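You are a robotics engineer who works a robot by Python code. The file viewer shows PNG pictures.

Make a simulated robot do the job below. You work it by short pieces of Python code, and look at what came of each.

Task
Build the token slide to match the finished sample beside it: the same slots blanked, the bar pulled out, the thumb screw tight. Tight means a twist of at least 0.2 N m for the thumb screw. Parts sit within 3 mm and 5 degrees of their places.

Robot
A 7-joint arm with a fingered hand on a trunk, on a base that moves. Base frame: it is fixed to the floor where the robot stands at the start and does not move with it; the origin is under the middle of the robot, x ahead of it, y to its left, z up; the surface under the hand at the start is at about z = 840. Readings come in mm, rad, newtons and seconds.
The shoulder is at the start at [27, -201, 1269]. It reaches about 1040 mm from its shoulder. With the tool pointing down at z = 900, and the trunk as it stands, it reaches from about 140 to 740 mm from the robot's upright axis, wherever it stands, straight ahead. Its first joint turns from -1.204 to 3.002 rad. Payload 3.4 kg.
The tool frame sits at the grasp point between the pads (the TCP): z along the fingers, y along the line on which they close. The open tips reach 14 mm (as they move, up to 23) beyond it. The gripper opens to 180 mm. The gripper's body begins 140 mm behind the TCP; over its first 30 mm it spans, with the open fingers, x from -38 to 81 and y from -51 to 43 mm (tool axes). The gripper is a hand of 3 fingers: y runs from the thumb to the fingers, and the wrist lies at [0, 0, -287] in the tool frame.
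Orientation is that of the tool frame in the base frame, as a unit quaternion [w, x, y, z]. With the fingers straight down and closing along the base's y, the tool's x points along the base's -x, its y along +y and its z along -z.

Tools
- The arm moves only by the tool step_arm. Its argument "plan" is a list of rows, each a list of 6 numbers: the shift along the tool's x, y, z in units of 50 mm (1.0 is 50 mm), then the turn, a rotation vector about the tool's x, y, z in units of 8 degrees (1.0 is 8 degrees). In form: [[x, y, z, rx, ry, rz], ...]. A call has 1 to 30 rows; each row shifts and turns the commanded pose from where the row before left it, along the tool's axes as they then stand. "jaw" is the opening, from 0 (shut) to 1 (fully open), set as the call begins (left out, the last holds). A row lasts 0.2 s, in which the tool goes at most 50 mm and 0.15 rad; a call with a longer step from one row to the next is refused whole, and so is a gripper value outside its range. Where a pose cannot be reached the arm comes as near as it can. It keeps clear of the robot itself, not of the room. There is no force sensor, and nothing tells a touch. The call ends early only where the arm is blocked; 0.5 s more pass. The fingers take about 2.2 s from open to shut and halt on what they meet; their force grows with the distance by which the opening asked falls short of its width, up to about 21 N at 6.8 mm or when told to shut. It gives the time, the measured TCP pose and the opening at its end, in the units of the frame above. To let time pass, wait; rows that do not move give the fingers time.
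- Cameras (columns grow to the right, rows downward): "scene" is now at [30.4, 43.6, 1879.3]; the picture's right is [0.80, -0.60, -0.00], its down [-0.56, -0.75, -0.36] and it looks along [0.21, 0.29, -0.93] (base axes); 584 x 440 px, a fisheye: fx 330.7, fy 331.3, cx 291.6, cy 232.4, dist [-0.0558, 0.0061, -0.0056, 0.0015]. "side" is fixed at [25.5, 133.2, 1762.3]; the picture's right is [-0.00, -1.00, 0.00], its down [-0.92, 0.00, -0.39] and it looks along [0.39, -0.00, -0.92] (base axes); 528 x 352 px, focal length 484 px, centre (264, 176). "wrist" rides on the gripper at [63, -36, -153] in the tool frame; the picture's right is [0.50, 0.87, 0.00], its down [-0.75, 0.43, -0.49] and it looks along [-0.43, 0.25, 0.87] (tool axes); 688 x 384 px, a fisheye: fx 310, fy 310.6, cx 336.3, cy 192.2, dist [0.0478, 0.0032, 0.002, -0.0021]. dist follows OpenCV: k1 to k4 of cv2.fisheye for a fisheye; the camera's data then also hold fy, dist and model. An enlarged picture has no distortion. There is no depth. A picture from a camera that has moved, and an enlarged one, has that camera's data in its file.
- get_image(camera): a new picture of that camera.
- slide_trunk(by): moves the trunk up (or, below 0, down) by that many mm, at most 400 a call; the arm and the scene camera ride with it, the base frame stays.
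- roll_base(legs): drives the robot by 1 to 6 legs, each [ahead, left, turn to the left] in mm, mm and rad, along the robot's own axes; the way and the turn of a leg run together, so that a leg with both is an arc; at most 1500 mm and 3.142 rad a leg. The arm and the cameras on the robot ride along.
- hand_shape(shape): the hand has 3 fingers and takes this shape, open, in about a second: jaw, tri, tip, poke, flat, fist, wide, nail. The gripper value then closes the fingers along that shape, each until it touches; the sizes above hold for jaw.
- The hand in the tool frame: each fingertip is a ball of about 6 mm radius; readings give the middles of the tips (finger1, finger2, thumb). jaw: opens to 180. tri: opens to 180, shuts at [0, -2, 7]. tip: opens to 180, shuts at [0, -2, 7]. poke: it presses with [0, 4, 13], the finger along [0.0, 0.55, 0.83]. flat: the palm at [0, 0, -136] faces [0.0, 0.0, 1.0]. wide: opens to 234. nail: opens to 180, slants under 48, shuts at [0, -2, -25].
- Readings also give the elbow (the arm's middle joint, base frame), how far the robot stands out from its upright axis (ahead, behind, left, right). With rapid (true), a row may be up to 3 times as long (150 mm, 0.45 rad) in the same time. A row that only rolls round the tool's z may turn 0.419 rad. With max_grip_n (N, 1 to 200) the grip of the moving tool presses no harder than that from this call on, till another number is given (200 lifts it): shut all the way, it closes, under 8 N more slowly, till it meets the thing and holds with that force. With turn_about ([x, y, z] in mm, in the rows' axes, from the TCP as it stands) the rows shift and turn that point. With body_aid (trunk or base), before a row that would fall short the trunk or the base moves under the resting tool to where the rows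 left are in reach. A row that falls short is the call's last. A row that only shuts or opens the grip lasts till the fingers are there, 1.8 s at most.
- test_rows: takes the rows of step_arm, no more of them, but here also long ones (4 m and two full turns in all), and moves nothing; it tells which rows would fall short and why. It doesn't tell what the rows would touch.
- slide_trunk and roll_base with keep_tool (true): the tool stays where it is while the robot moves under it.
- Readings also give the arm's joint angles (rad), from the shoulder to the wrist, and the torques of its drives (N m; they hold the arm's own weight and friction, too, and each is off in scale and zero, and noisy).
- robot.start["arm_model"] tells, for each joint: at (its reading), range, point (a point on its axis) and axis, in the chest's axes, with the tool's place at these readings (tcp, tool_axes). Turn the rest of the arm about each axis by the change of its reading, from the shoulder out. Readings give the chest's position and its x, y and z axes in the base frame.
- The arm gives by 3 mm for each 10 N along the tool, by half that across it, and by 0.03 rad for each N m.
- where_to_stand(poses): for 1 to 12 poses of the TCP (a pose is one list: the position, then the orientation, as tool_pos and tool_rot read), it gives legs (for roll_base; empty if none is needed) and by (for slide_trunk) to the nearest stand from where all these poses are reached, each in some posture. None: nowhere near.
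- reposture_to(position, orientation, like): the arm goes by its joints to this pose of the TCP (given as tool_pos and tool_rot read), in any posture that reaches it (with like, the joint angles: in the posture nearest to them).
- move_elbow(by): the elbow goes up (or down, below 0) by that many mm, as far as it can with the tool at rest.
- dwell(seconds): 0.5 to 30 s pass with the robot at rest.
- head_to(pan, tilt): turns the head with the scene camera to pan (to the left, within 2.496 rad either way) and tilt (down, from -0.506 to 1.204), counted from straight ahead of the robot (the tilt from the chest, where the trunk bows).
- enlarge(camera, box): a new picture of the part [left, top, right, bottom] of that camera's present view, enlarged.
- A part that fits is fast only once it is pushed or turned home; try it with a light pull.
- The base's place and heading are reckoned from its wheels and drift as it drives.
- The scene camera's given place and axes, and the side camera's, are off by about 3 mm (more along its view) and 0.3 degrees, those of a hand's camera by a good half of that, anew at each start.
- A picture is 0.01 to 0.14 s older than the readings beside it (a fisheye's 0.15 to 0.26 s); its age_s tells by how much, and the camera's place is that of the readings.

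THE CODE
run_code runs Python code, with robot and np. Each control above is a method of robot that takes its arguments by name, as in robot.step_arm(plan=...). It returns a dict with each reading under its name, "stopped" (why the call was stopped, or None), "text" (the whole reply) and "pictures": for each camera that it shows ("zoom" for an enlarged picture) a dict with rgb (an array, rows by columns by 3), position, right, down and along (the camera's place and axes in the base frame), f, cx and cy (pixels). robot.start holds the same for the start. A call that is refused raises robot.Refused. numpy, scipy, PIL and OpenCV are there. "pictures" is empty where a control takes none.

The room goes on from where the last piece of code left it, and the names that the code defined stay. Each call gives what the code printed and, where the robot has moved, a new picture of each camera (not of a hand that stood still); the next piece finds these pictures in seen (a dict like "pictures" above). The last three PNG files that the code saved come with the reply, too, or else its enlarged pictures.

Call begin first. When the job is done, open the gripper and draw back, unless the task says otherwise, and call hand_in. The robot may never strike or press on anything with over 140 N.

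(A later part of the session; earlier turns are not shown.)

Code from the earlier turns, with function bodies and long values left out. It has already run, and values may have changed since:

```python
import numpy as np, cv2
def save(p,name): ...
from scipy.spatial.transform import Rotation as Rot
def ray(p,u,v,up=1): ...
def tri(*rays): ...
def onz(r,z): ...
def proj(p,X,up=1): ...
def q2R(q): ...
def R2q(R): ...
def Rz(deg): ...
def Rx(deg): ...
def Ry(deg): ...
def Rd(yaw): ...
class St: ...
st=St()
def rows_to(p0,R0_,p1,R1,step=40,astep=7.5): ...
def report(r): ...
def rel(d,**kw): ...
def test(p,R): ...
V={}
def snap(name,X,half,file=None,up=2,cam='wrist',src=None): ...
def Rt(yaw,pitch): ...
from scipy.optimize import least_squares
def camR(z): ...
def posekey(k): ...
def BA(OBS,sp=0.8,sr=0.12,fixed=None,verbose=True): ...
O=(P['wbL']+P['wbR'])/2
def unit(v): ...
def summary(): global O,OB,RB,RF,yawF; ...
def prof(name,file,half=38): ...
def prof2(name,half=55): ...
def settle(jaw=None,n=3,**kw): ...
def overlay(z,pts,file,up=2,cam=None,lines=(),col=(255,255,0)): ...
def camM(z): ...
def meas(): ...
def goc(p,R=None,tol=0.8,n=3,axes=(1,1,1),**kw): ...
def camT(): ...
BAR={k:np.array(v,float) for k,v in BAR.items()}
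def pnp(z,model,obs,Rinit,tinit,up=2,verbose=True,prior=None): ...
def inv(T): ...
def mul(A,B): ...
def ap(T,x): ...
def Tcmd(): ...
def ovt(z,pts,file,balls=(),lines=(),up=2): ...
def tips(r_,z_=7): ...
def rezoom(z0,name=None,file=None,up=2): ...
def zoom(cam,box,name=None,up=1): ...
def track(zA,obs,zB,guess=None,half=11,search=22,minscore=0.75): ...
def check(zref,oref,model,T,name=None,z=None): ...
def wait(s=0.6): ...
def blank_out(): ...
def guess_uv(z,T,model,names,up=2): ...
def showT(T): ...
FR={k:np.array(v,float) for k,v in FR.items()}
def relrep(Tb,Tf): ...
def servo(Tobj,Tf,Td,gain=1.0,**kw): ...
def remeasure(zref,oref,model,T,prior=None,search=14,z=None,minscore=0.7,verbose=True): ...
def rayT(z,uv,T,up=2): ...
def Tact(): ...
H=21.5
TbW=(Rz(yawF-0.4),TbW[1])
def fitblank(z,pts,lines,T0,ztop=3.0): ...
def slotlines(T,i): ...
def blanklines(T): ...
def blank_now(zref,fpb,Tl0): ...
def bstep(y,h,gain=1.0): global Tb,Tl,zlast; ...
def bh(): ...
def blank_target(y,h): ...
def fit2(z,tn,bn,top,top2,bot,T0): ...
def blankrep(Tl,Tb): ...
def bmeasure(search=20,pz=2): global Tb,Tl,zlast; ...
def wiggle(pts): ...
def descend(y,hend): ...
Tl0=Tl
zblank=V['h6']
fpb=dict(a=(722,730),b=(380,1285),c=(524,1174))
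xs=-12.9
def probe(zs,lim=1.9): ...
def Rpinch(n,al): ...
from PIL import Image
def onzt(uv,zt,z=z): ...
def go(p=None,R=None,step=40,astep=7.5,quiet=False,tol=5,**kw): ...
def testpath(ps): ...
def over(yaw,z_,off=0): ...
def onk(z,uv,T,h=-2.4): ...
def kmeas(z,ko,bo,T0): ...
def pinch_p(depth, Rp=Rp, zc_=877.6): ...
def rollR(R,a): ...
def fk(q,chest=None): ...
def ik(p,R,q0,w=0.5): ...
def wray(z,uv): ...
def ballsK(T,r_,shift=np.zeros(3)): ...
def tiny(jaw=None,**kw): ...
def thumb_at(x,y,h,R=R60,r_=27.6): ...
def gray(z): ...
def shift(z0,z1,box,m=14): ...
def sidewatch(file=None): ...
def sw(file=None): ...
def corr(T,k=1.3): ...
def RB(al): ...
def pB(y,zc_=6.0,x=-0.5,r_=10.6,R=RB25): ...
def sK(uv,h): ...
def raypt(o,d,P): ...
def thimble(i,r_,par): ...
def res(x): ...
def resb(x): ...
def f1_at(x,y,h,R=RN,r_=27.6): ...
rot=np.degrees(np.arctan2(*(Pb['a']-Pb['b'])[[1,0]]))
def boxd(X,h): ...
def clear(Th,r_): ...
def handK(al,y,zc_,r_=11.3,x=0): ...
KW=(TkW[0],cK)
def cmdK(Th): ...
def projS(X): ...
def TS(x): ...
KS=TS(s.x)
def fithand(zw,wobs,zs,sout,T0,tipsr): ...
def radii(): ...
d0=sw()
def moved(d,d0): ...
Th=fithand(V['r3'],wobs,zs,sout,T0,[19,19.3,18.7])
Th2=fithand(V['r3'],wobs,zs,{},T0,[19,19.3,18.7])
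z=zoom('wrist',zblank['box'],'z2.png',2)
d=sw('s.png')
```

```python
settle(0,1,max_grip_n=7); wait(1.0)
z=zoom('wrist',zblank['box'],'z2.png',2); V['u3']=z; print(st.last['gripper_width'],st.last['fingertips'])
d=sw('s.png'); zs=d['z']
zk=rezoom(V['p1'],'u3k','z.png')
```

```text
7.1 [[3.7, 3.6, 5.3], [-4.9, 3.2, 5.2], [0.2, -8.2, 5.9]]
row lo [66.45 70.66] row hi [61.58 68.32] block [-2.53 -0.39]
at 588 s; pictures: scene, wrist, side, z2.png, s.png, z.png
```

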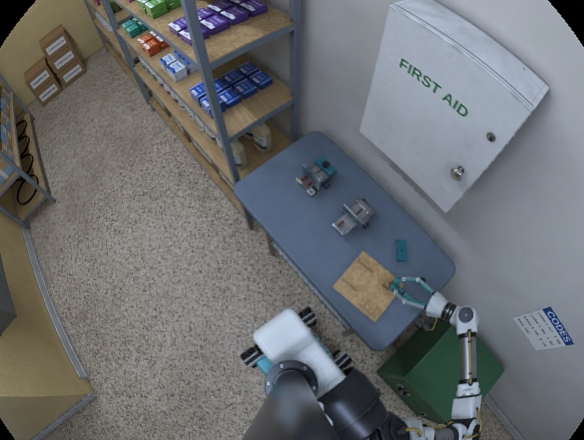

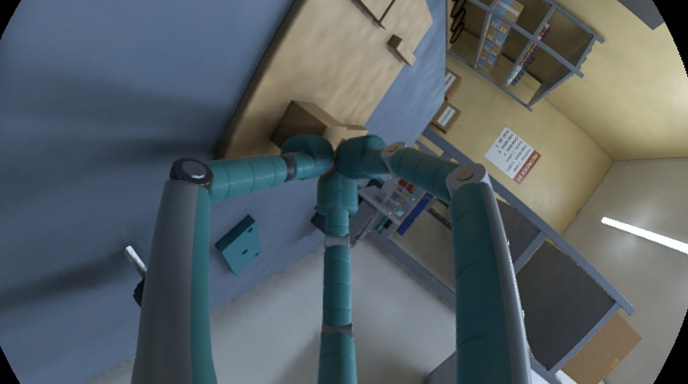

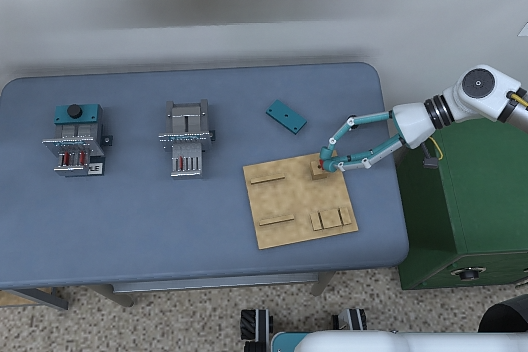

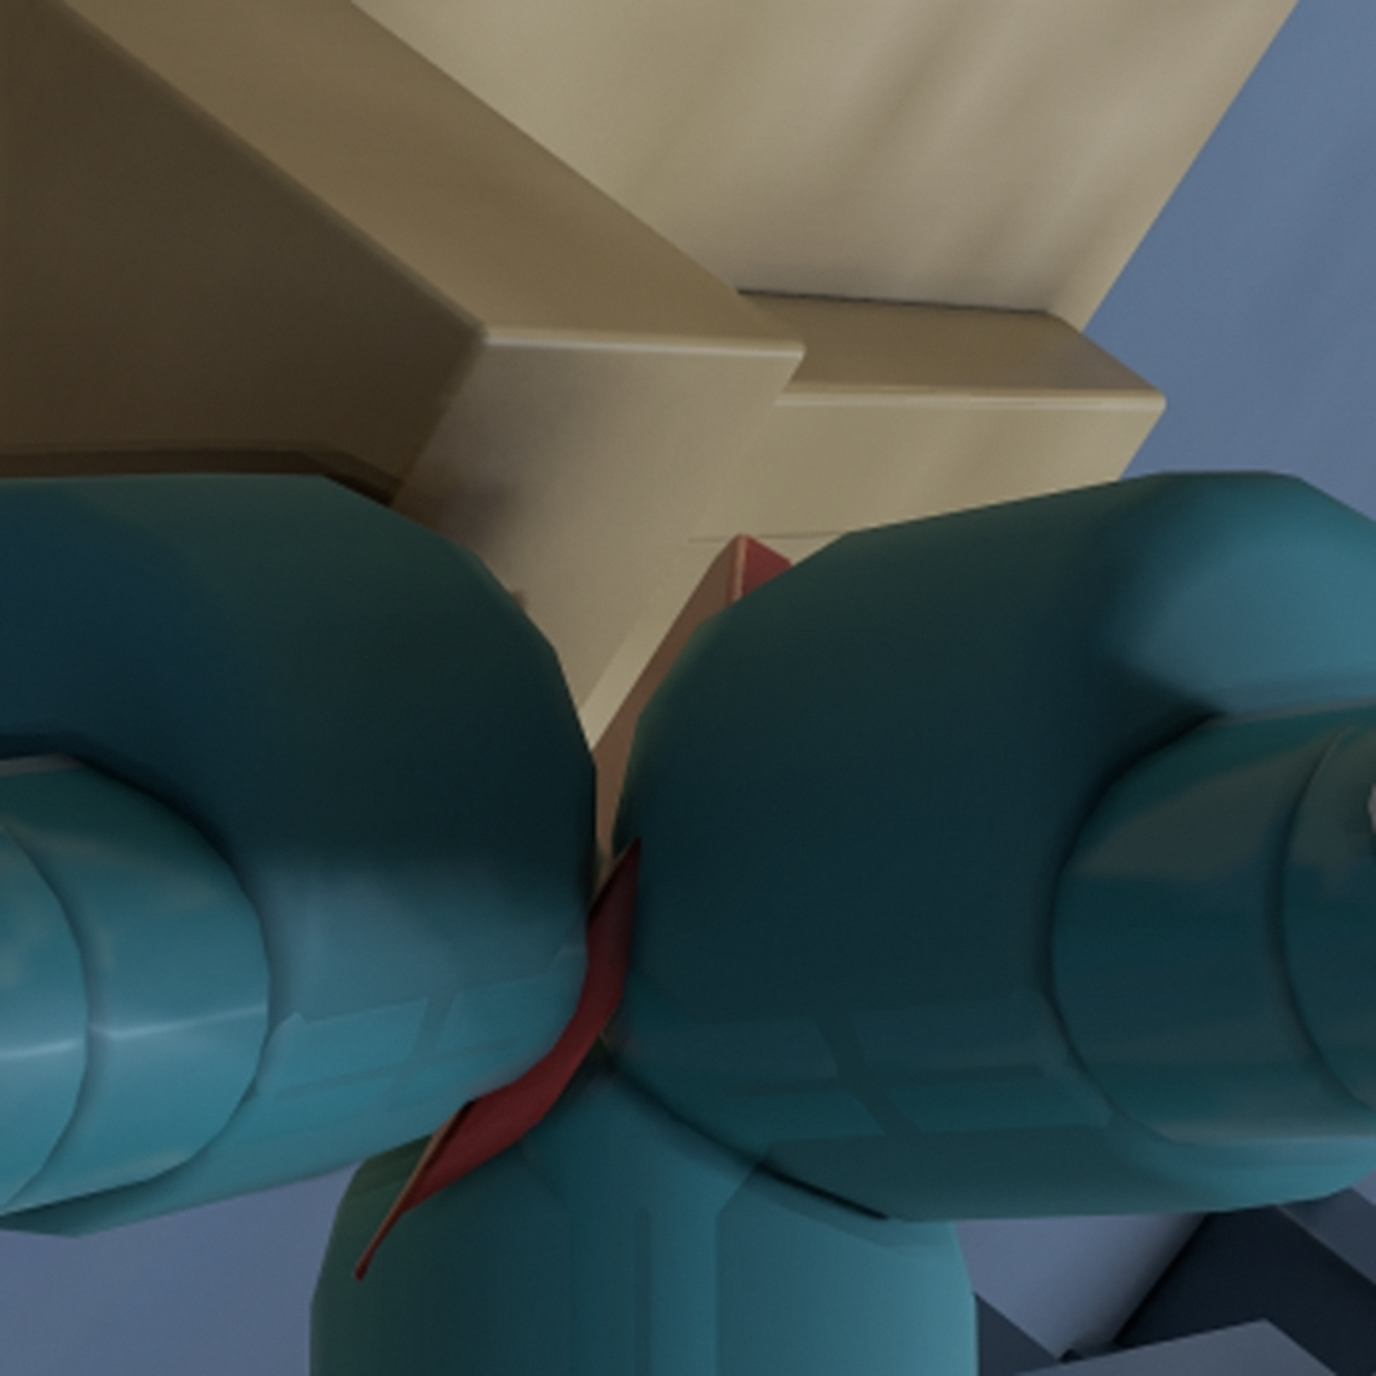

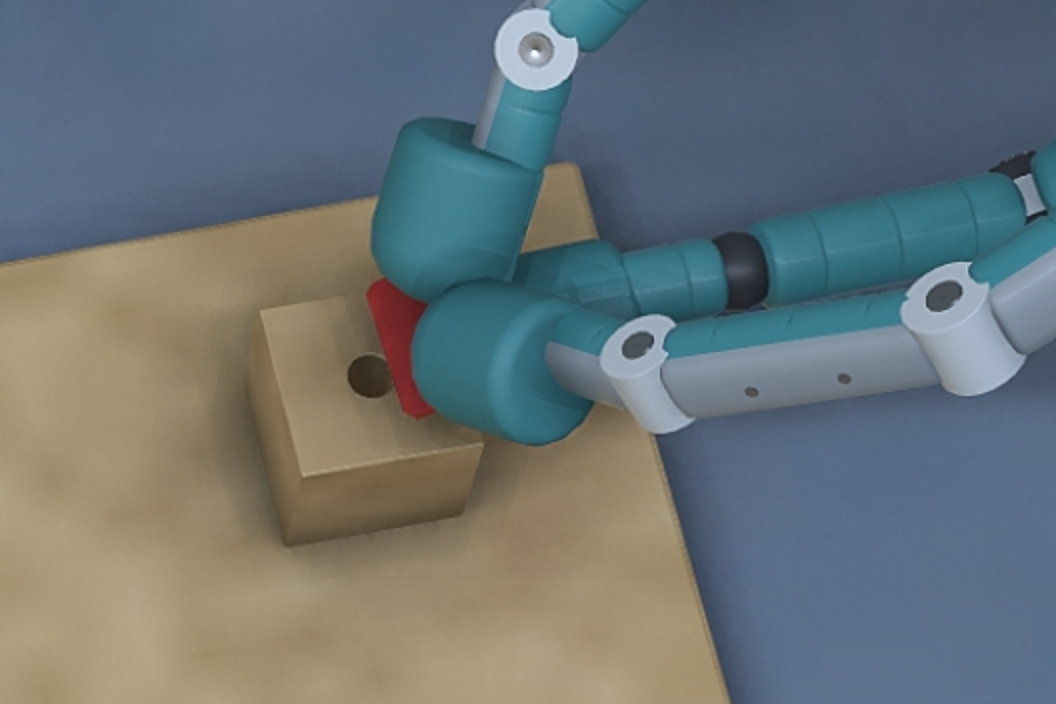

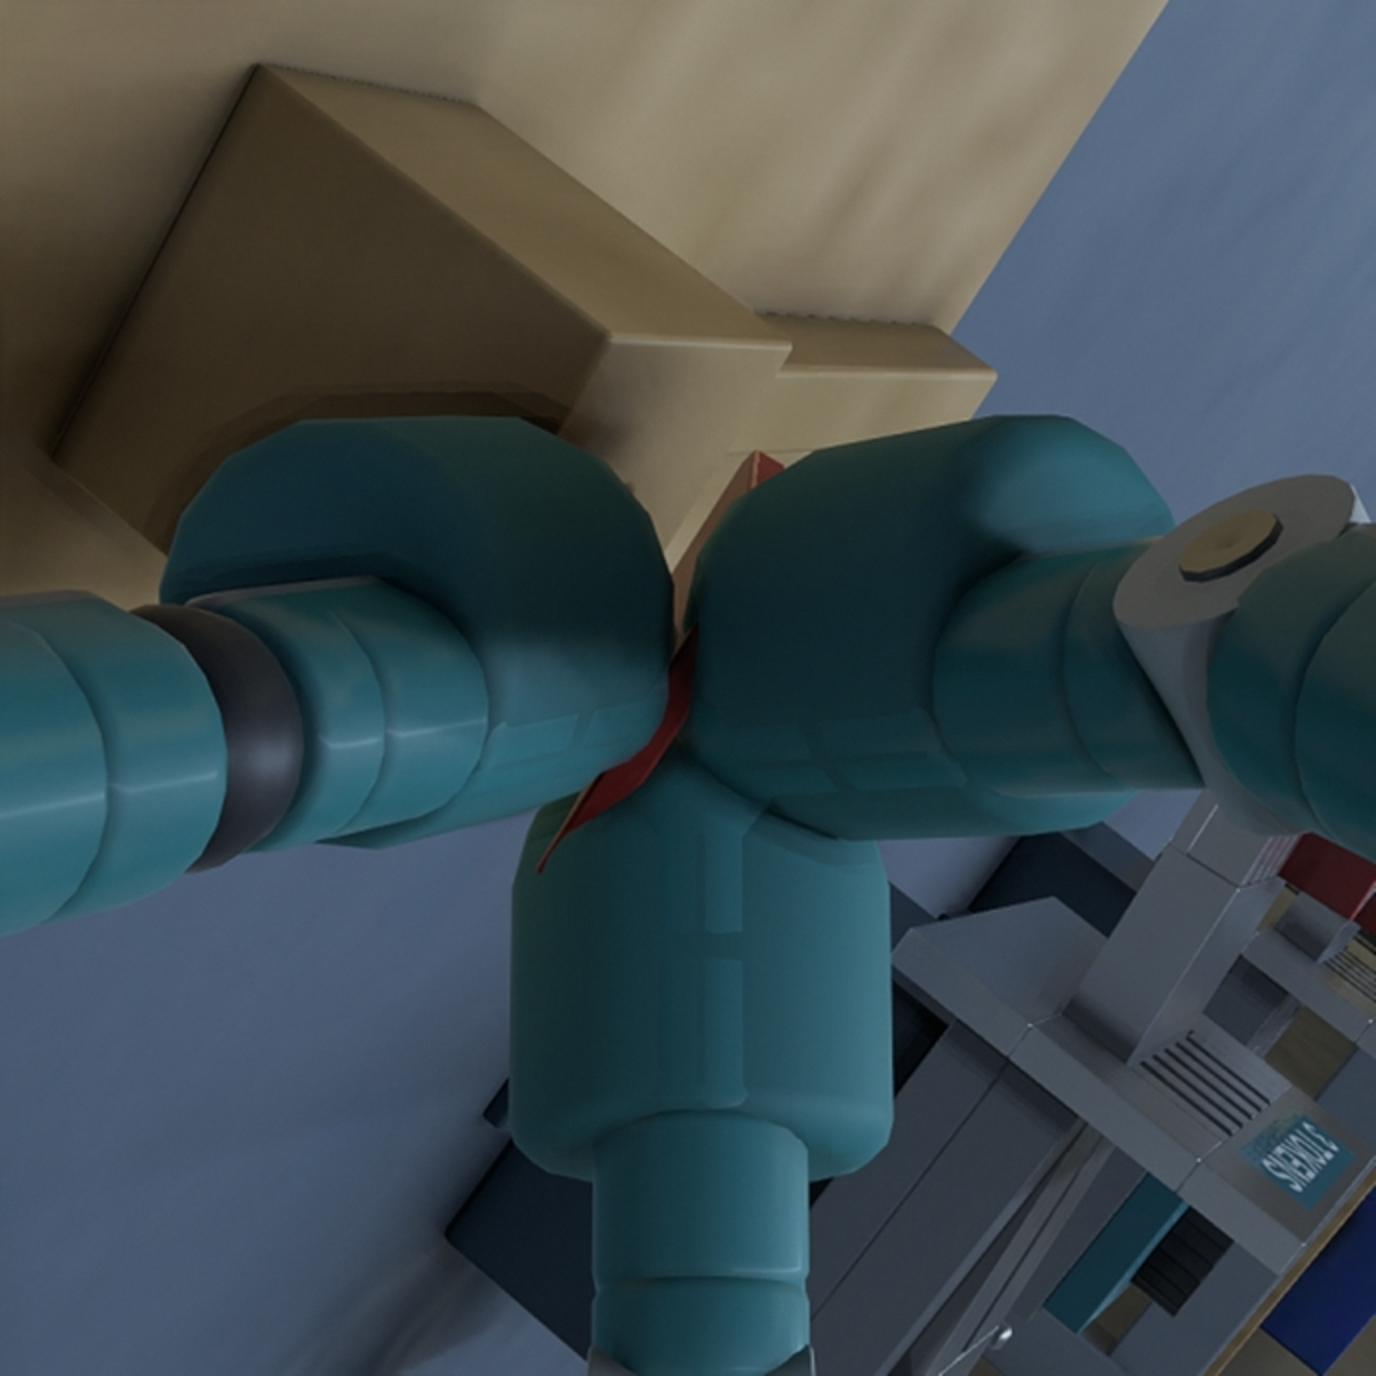

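```python
wobs={'mm0':(257,64),'mp0':(481,106),'mm':(609,335),'mp':(793,346),'pm0':(52,456)}
T0=mul(inv(KW),Tact()); 
Thw=fithand(V['u3k'],wobs,zs,{},T0,[7,7,8]); print(Thw[1])
# anchor y on the side-camera-based fit of r3 plus the tracked moves
Thn=(Th[0],Thw[1]+(Th[1]-Th2[1])); print(Thn[1], Th[1]+Rz(rot)@np.array([0,-5.5,0])+[0,0,-11.3])
BL2={'tn':(12,-1.2,0),'tf':(-12,-1.2,0),'bn':(12,-1.2,20.5),'bn2':(12,1.2,20.5),'bf2':(-12,1.2,20.5),'en2':(10.5,1.2,22),'ef2':(-10.5,1.2,22)}
BL2={k:np.array(v,float) for k,v in BL2.items()}
Rc,tc=camT(); zz=dict(V['u3']); zz.update(right=Rc[:,0],down=Rc[:,1],along=Rc[:,2],position=tc)
def pose(x): return Rot.from_rotvec(np.radians(x[3:])).as_matrix(),x[:3]
def f(x):
    T=pose(x); e=[]
    for n,uv in {'tf':(357,1277),'bn':(743,535)}.items(): e+=list((proj(zz,ap(T,BL2[n]),2)-uv)/3)
    A=proj(zz,ap(T,BL2['tn']),2);B=proj(zz,ap(T,BL2['tf']),2);dd=unit(B-A)
    for uv in [(637,840),(592,912),(468,1103)]: e.append((dd[0]*(uv[1]-A[1])-dd[1]*(uv[0]-A[0]))/3)
    A=proj(zz,ap(T,BL2['tn']),2);B=proj(zz,ap(T,BL2['bn']),2);dd=unit(B-A)
    for uv in [(738,598)]: e.append((dd[0]*(uv[1]-A[1])-dd[1]*(uv[0]-A[0]))/3)
    Tw=mul(mul(KS,Thn),T)
    for n,uv in {'ef2':(366,293),'bf2':(372,283),'en2':(404,410),'bn2':(415,416)}.items(): e+=list((proj(zs,ap(Tw,BL2[n]),2)-uv)/3)
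    return np.r_[e,x[3:]/15]
s=least_squares(f,np.array([0,-2,3,0,0,0.])); print(s.x,s.fun.round(1)); Tl=pose(s.x); print('bottom mid',ap(Tl,[0,0,22]))
```

```text
delta [ 0.45  0.71 -0.48 -0.04  0.01  0.41] wrist px 2.275219690736094 side mm []
[  0.38  24.78 -22.49]
[  1.07  22.36 -21.77] [  0.69  23.91 -19.37]
[ 0.5  -2.59  2.7  -4.65 -0.9   1.02] [-0.3  0.3  0.7 -0.9  0.3 -0.1  0.2  0.6  0.3 -0.3  0.3 -0.9 -0.6 -0.4 -0.5 -0.7 -0.3 -0.1  0.1]
bottom mid [ 0.14 -0.81 24.62]
at 588 s; pictures: none, as the robot has not moved
```

```python
Tl_side=Tl
go(st.p+[0,0,22],step=5,quiet=True)
go([400,0,925],Rd(12),step=10,astep=4); wait(0.6); print(st.last['joint angles'],st.last['gripper_width'],st.last['fingertips'])
z=zoom('wrist',zblank['box'],'z.png',2); V['u4']=z
print({k:v.round(1).tolist() for k,v in BAR.items()}); print(TbW,xs,H)
for n in ('h7','k10'):
    a=np.asarray(V[n]['rgb']).astype('uint8'); Image.fromarray(a).resize((a.shape[1]*2,a.shape[0]*2),Image.BICUBIC).save(n+'.png')
```

```text
t 592.5 cmd [400.   0. 925.] meas-cmd [-1.8 -1.4 -0.9] rot err deg [0.22 0.14 0.29] w 6.9 stop None
[1.08, 0.511, -1.55, 2.183, 1.093, -1.632, -0.131] 6.9 [[3.7, 3.6, 5.3], [-4.9, 3.2, 5.2], [0.2, -8.2, 5.9]]
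{'s0L': [108.0, -27.7, 0.0], 's0R': [108.0, 27.7, 0.0], 's1L': [90.5, -27.8, 0.0], 's1R': [90.5, 27.8, 0.0], 's2L': [38.8, -27.8, 0.0], 's2R': [38.8, 27.8, 0.0], 's3L': [0.0, -27.8, 0.0], 's3R': [0.0, 27.8, 0.0], 's4L': [-25.1, -27.8, 0.0], 's4R': [-25.1, 27.8, 0.0], 's5R': [-33.2, 27.8, 0.0], 's5L': [-33.2, -27.8, 0.0], 'g1L': [90.3, -3.8, 0.0], 'g1R': [90.3, 3.8, 0.0], 'g2L': [38.9, -3.8, 0.0], 'g2R': [38.9, 3.8, 0.0], 'htL': [-34.6, -26.4, 17.7], 'htR': [-34.6, 26.4, 17.7], 'q1aR': [-25.1, 21.8, 0.0], 'q1aL': [-25.1, 18.4, 0.0], 'q1bR': [-0.2, 21.8, 0.0], 'q1bL': [-0.2, 18.4, 0.0], 'q2aR': [-25.1, 11.8, 0.0], 'q2aL': [-25.1, 8.4, 0.0], 'q2bR': [-0.2, 11.8, 0.0], 'q2bL': [-0.2, 8.4, 0.0], 'q3aR': [-25.1, 1.8, 0.0], 'q3aL': [-25.1, -1.8, 0.0], 'q3bR': [-0.2, 1.8, 0.0], 'q3bL': [-0.2, -1.8, 0.0], 'q4aR': [-25.1, -8.4, 0.0], 'q4aL': [-25.1, -11.8, 0.0], 'q4bR': [-0.2, -8.4, 0.0], 'q4bL': [-0.2, -11.8, 0.0], 'q5aR': [-25.1, -18.4, 0.0], 'q5aL': [-25.1, -21.8, 0.0], 'q5bR': [-0.2, -18.4, 0.0], 'q5bL': [-0.2, -21.8, 0.0], 'x1': [-40.7, -26.9, 17.5], 'x2': [-0.2, 11.1, 12.5], 'x3': [-0.3, 8.9, 12.5], 'x5': [0.0, 16.3, 0.0], 'x6': [-42.2, -14.3, 2.9], 'x7': [-42.2, -8.4, 3.4], 'x8': [-42.2, -3.3, 4.7], 'x9': [-42.2, 1.4, 6.7], 'x10': [-42.2, 12.3, 7.6]}
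(array([[ 1.  , -0.06,  0.  ],
       [ 0.06,  1.  ,  0.  ],
       [ 0.  ,  0.  ,  1.  ]]), array([433.57, 284.55, 906.9 ])) -12.9 21.5
at 593 s; pictures: scene, wrist, side, z.png, h7.png, k10.png
```

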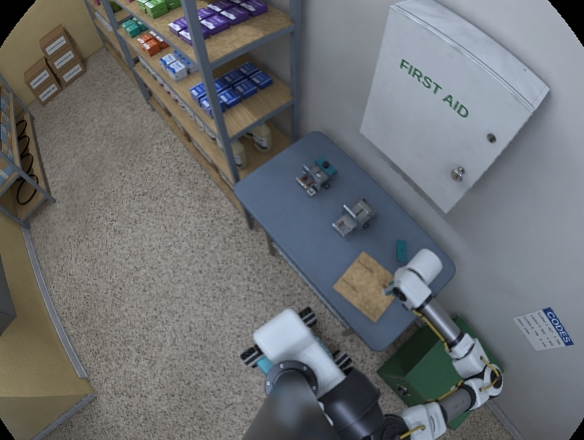

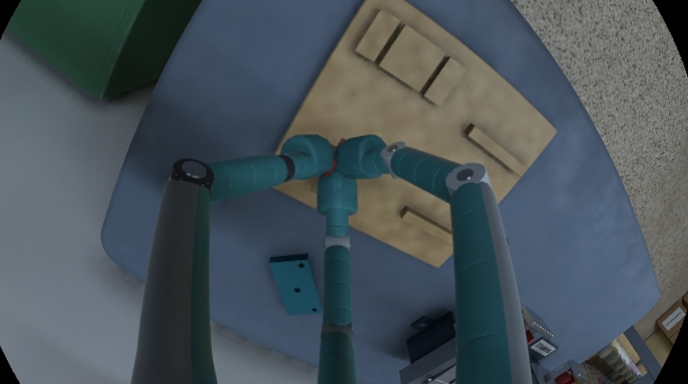

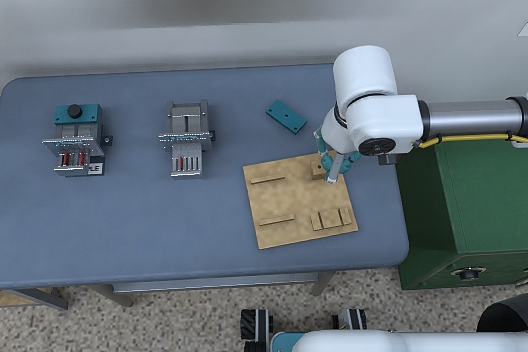

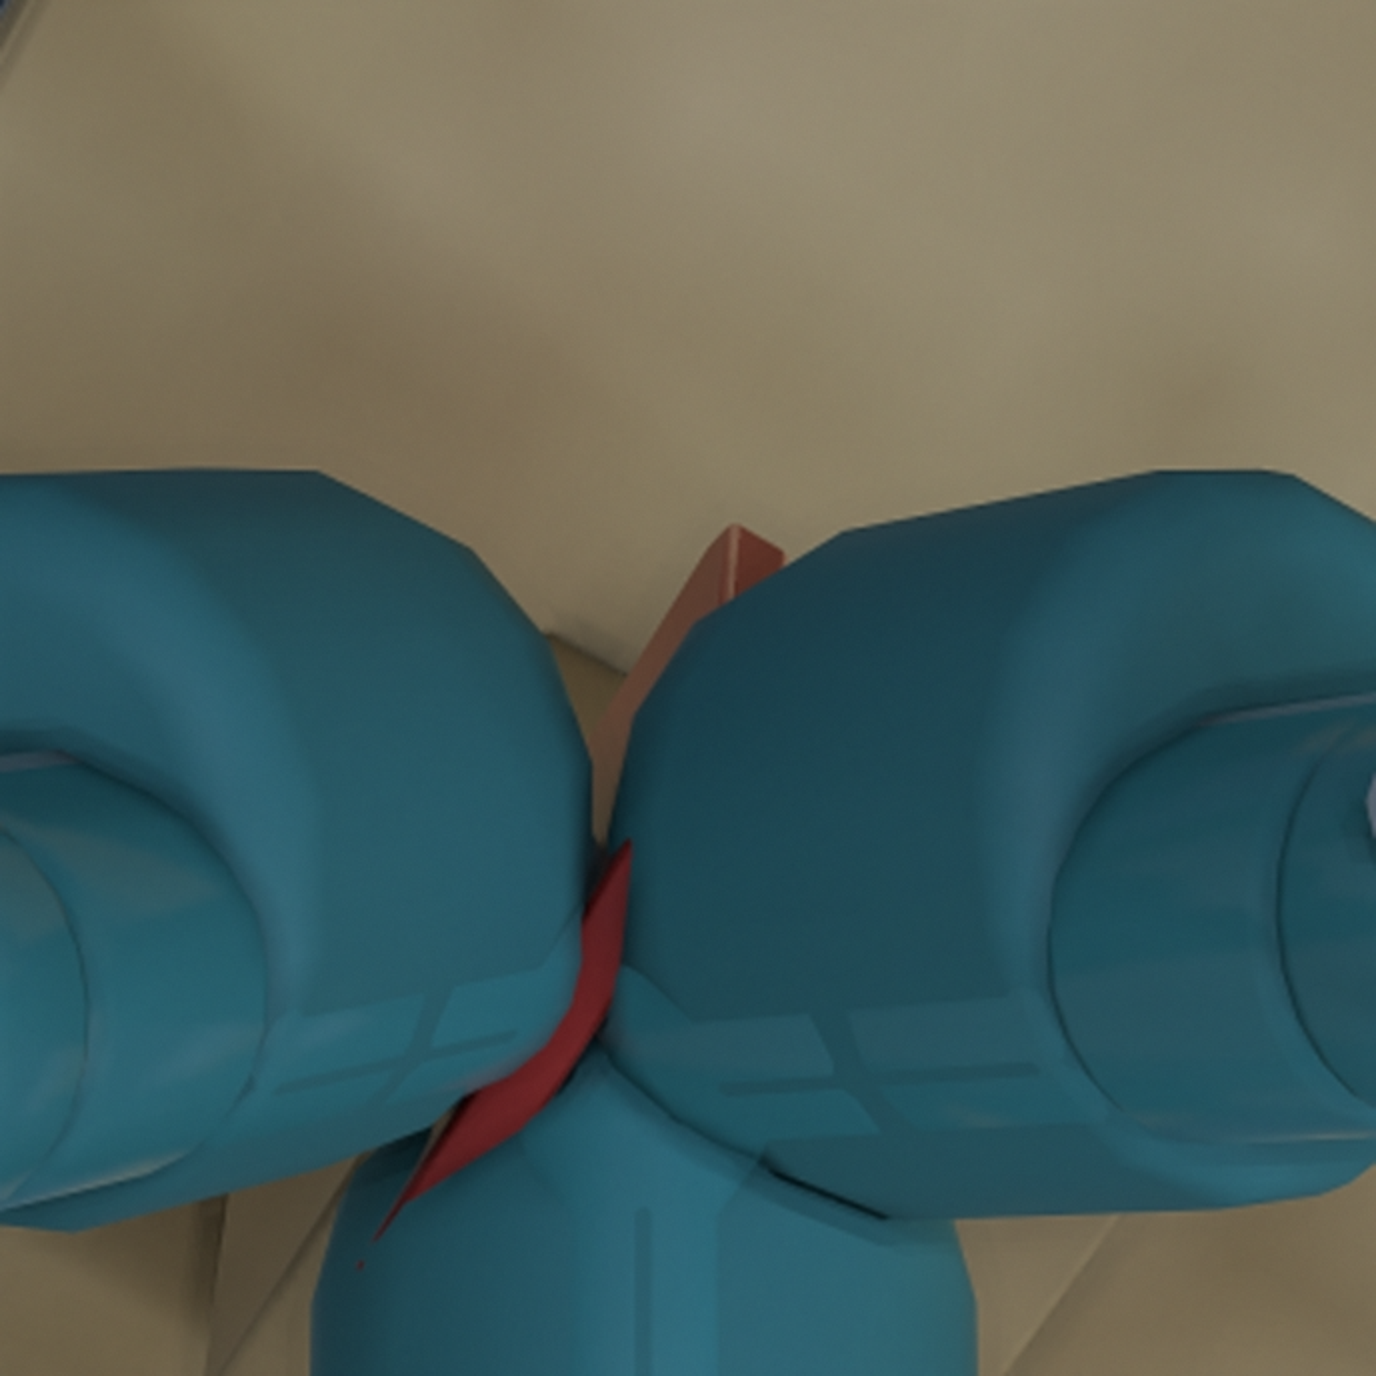

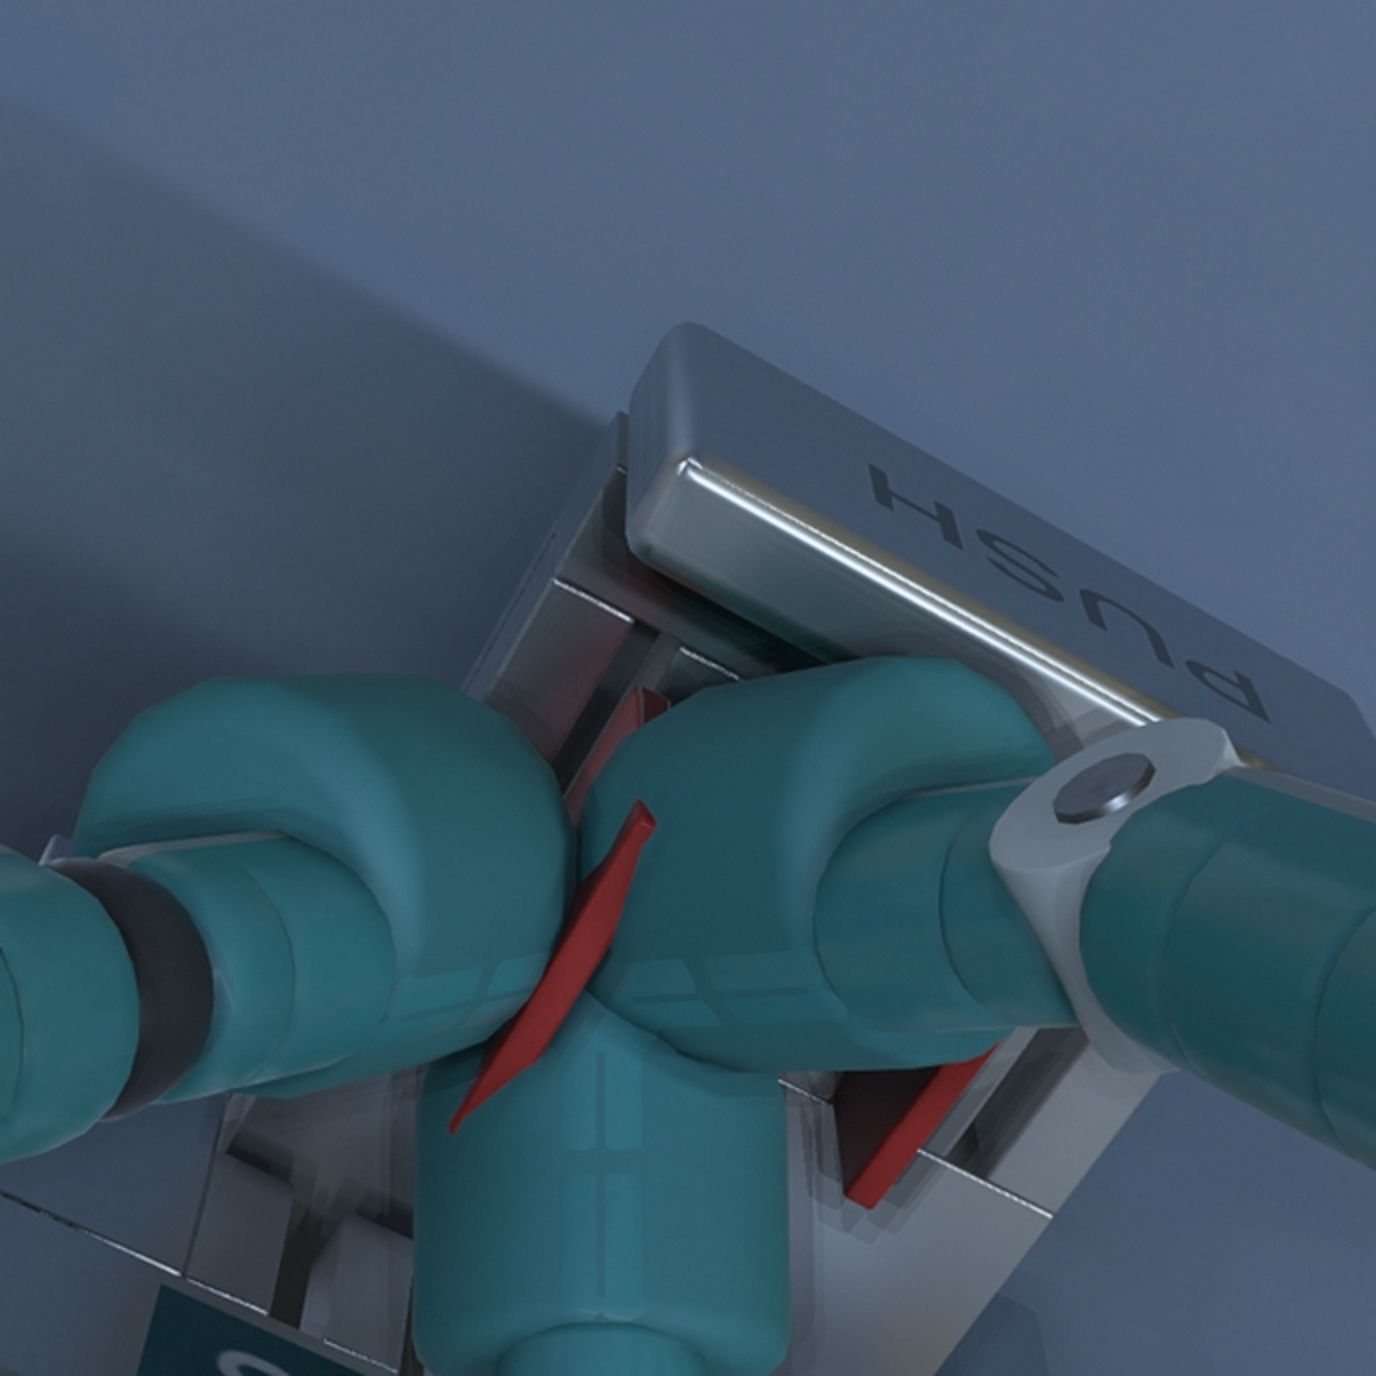

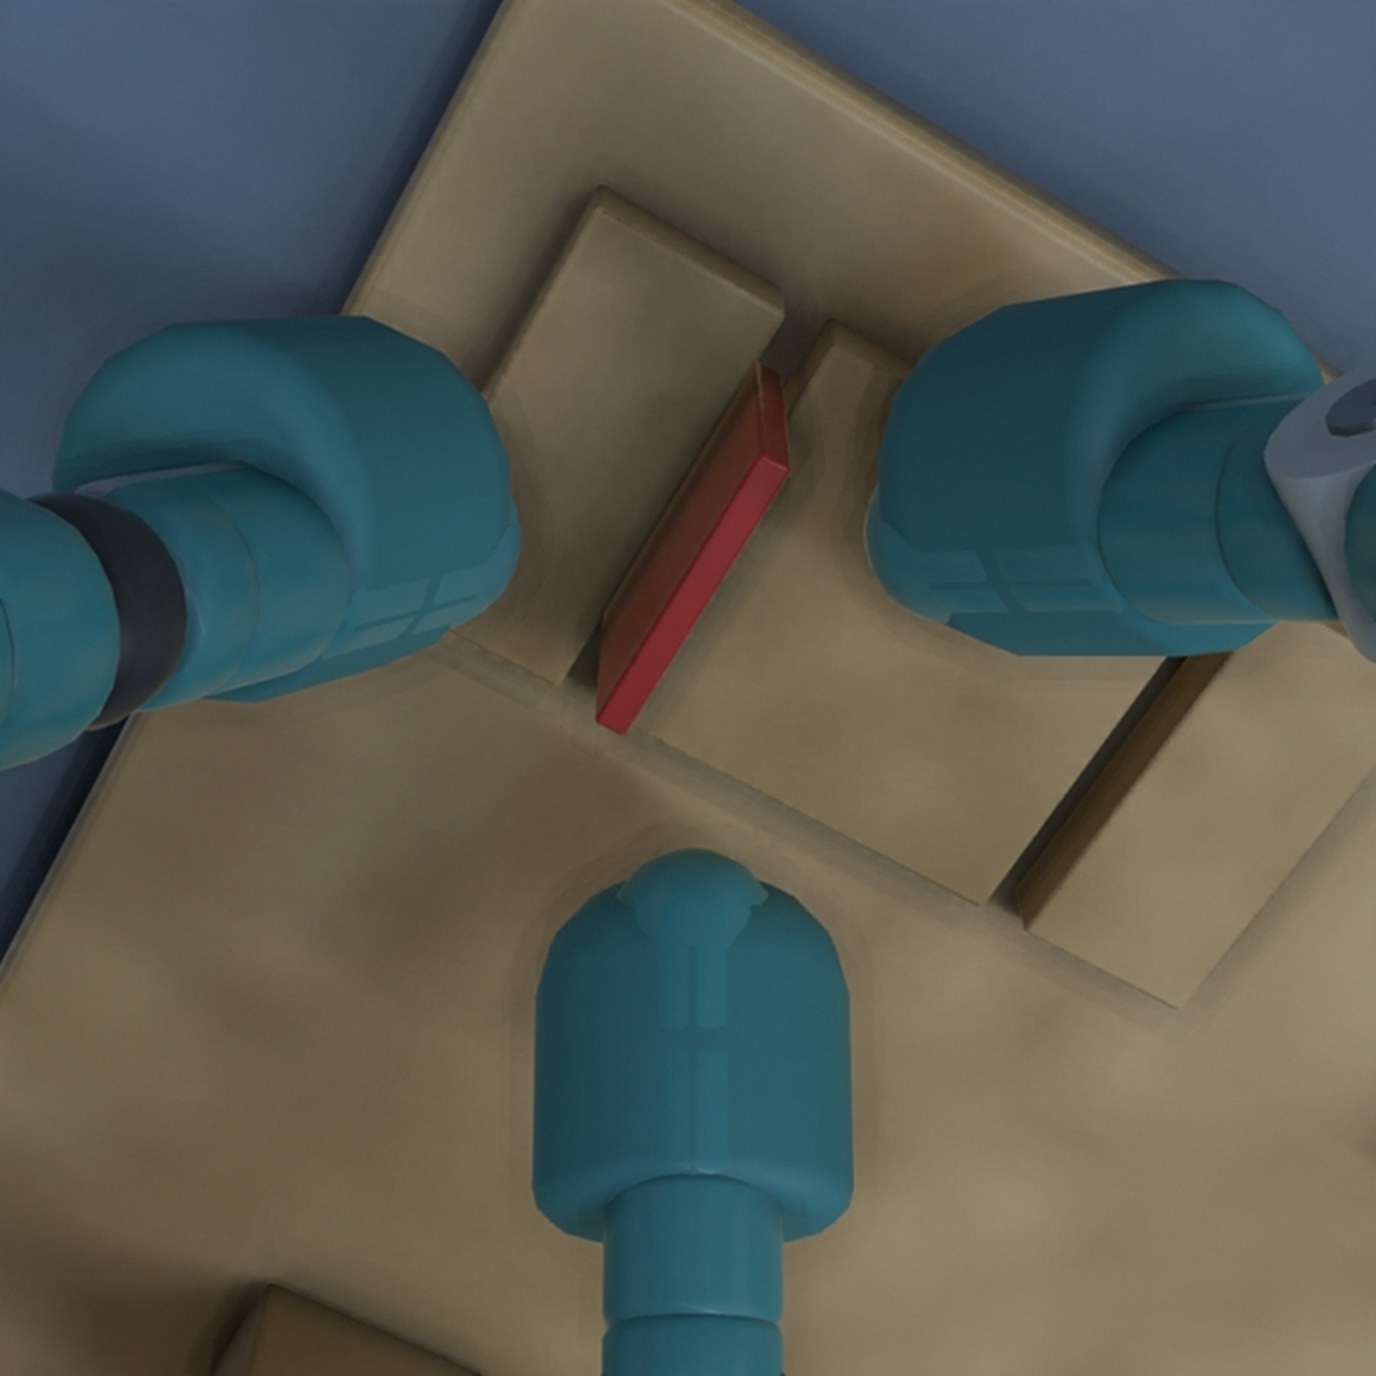

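```python
fp={'bn':(735,540),'c':(470,1140),'t':(615,880)}
def creep(z0,z1): 
    o=track(z0,fp,z1,half=16,search=20,minscore=0.5); return {k:(np.array(v)-fp[k]).round(1) for k,v in o.items()}
go([360,45,925],step=12,quiet=True); go([360,45,880],step=12,quiet=True); wait(0.5)
z=zoom('wrist',zblank['box'],None,2); V['u5']=z; print(creep(V['u4'],z))
wait(4); z=zoom('wrist',zblank['box'],'z.png',2); V['u6']=z; print(creep(V['u5'],z),st.last['gripper_width'],st.last['fingertips'])
```

```text
{'bn': array([  0.8, -35.6]), 'c': array([ 6.1, -5.8]), 't': array([0.2, 4.7])}
{'bn': array([0., 0.]), 'c': array([-0., -0.]), 't': array([0.1, 0. ])} 6.9 [[3.7, 3.6, 5.3], [-4.9, 3.2, 5.2], [0.2, -8.2, 5.9]]
at 601 s; pictures: scene, wrist, side, z.png
```

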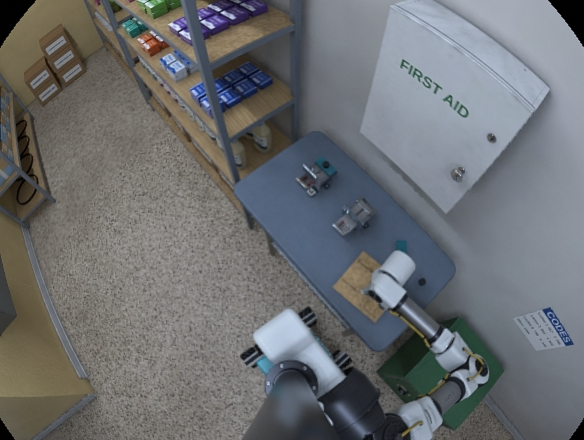

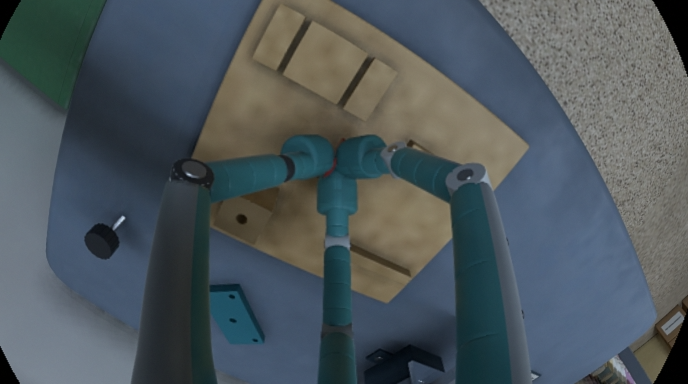

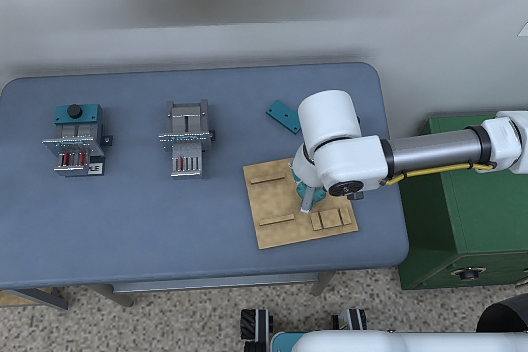

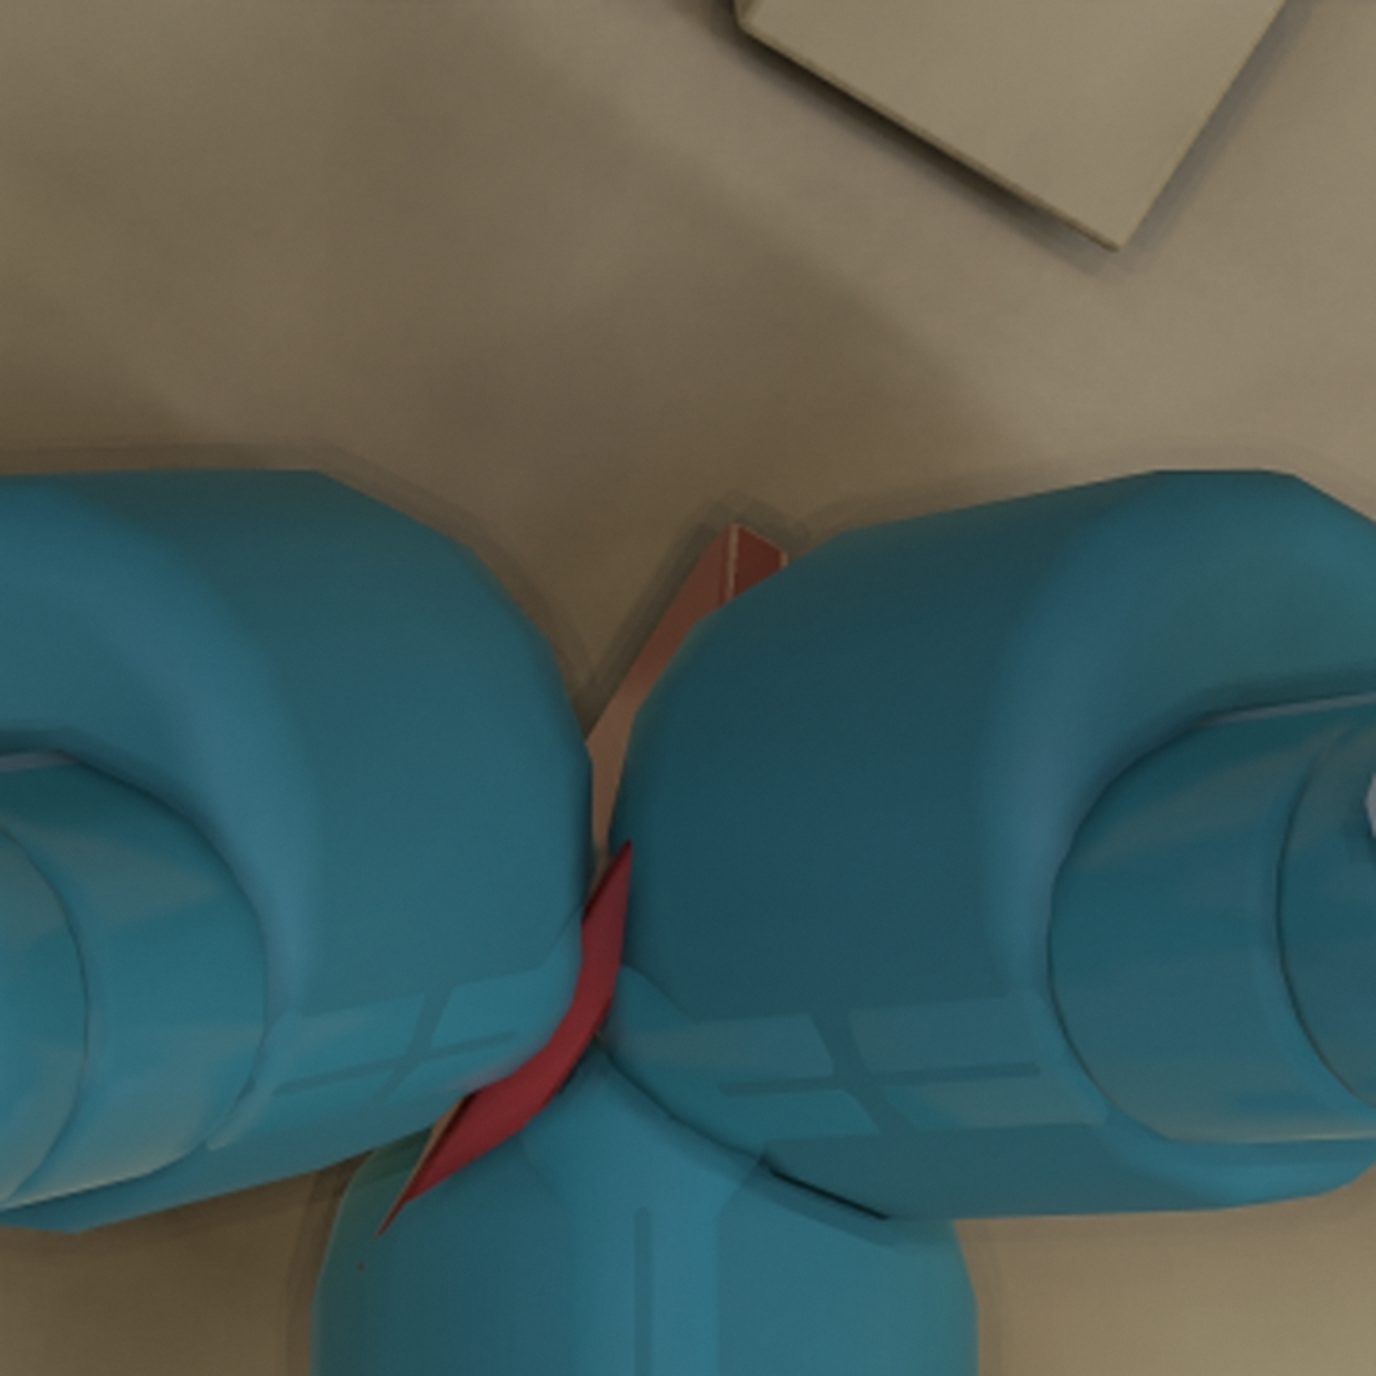

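```python
zz=dict(V['u6']); zz.update(right=Rc[:,0],down=Rc[:,1],along=Rc[:,2],position=tc)
BL2['en']=np.array([10.5,-1.2,22]); BL2['ef']=np.array([-10.5,-1.2,22])
def fit2(zz,pts,lines,ztop,sz=0.4):
    def f(x):
        T=pose(x); e=[]
        for n,uv in pts.items(): e+=list((proj(zz,ap(T,BL2[n]),2)-uv)/3)
        for (a,b),uvs in lines:
            A=proj(zz,ap(T,BL2[a]),2);B=proj(zz,ap(T,BL2[b]),2);dd=unit(B-A)
            for uv in uvs: e.append((dd[0]*(uv[1]-A[1])-dd[1]*(uv[0]-A[0]))/3)
        return np.r_[e,(x[2]-ztop)/sz,x[3:]/15]
    s=least_squares(f,np.array([0,-2,3,0,0,0.])); print(s.x,s.fun.round(1)); return pose(s.x)
for zt in (2.5,3.2,4):
    T=fit2(zz,{'tf':(359,1268),'bn':(735,523),'bn2':(785,553)},[(('tn','tf'),[(630,841),(585,914),(466,1098),(406,1196)]),(('tn','bn'),[(730,598)]),(('en','ef'),[(715,543),(650,645),(592,735)])],zt); print('  bottom',ap(T,[12,0,22]),ap(T,[-12,0,22]))
    if zt==3.2: Tl=T
zs2=snap('barS',[430,284,907],26,'s.png',2,'side')
im=cv2.resize(np.asarray(zs2['rgb']).astype('uint8'),None,fx=2,fy=2,interpolation=cv2.INTER_CUBIC)
for k in ['s3L','s3R','htL','htR','q5aL','q5bL','q1aR','q1bR','x2']:
    c=proj(zs2,ap(TbW,BAR[k]),2); cv2.circle(im,(int(c[0]),int(c[1])),3,(255,255,0),1)
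Image.fromarray(im).save('s.png')
```

```text
[ 1.15 -2.78  2.51 -3.61 -2.47  1.01] [ 0.1 -0.1 -0.8 -0.4  1.4  0.9  0.2 -0.2  0.4 -0.3  0.2 -0.6 -0.3  0.2  0.  -0.2 -0.2  0.1]
  bottom [12.17 -1.18 24.95] [-11.8   -1.64  23.93]
[ 0.79 -2.64  3.18 -3.56 -1.95  0.96] [ 0.1 -0.2 -0.7 -0.4  1.4  0.8  0.3 -0.1  0.4 -0.3  0.5 -0.5 -0.2  0.2 -0.  -0.2 -0.1  0.1]
  bottom [12.02 -1.06 25.53] [-11.96  -1.49  24.72]
[ 0.37 -2.47  3.95 -3.51 -1.33  0.9 ] [ 0.1 -0.3 -0.6 -0.4  1.4  0.8  0.4 -0.1  0.4 -0.3  0.8 -0.5 -0.2  0.2 -0.1 -0.2 -0.1  0.1]
  bottom [11.85 -0.93 26.18] [-12.14  -1.32  25.63]
at 601 s; pictures: s.png
```

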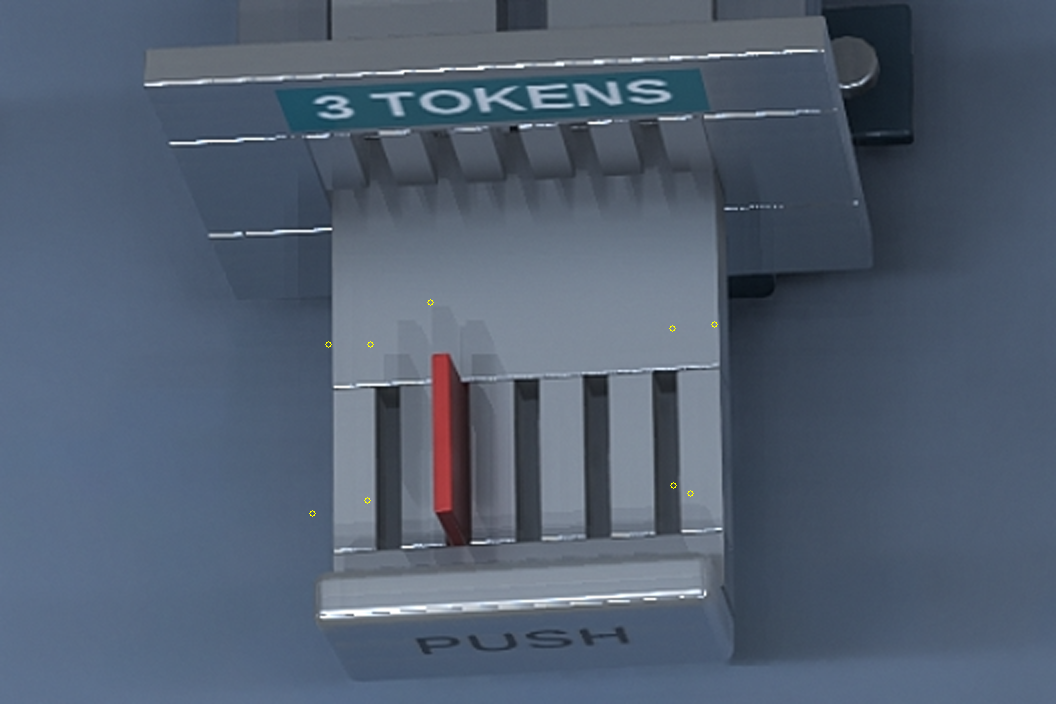

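```python
print({k:np.round(v,1).tolist() for k,v in FR.items()}); print(O,RF)
for n in V:
    z=V[n]
    if abs(z['position'][2]-1762)<6:
        c=proj(z,[434,285,907]); 
        if 0<c[0]<z['rgb'].shape[1] and 0<c[1]<z['rgb'].shape[0]: print(n,z.get('box'),c)
im=cv2.resize(np.asarray(zs2['rgb']).astype('uint8'),None,fx=2,fy=2,interpolation=cv2.INTER_CUBIC)
for k,v in FR.items():
    c=proj(zs2,O+RF@np.array(v),2); cv2.circle(im,(int(c[0]),int(c[1])),3,(255,255,0),1); cv2.putText(im,k,(int(c[0])+4,int(c[1])-4),0,0.45,(255,255,0),1)
Image.fromarray(im).save('s.png')
```

```text
{'ptfL': [0.0, 47.7, 47.4], 'ptfR': [0.0, -47.7, 47.4], 'ptbL': [6.0, 47.7, 47.4], 'ptbR': [6.0, -47.7, 47.4], 'wbL': [0.0, 28.6, 0.0], 'wbR': [0.0, -28.6, 0.0], 'wtL': [0.0, 28.6, 12.9], 'wtR': [0.0, -28.6, 12.9], 'slL': [0.0, 47.7, 0.0], 'slR': [0.0, -47.7, 0.0], 'shL': [0.0, 47.7, 29.9], 'shR': [0.0, -47.7, 29.9], 'pinL': [63.1, 35.1, 19.2], 'pinR': [63.1, -35.1, 19.2], 'hole': [75.5, 0.0, 0.0], 'rLo': [100.1, 42.0, 12.3], 'rRo': [100.1, -42.0, 12.3], 'rLi': [100.1, 28.6, 12.3], 'rRi': [100.1, -28.6, 12.3], 'fbL': [100.1, 28.6, 0.0], 'fbR': [100.1, -28.6, 0.0], 'lbL': [-0.4, 30.0, 32.1], 'lbR': [-0.4, -30.0, 32.1], 'ltL': [-0.4, 30.0, 45.2], 'ltR': [-0.4, -30.0, 45.2]}
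[458.22 285.49 895.12] [[ 1.   -0.06  0.  ]
 [ 0.06  1.    0.  ]
 [ 0.    0.    1.  ]]
jaw1 None [196.39 203.45]
tri0.3 None [167.25 215.92]
tip0.3 None [167.25 215.92]
nail0.45 None [167.25 215.92]
nail0.37 None [167.25 215.92]
nail0.27 None [167.25 215.92]
nail0.2 None [167.25 215.92]
nail0.1 None [167.25 215.92]
nail0.0 None [167.25 215.92]
i1s [134, 123, 239, 193] [262.81 158.27]
bl1 [169, 139, 214, 169] [202.64 181.56]
barS [148, 130, 226, 182] [259.01 165.7 ]
at 601 s; pictures: s.png
```

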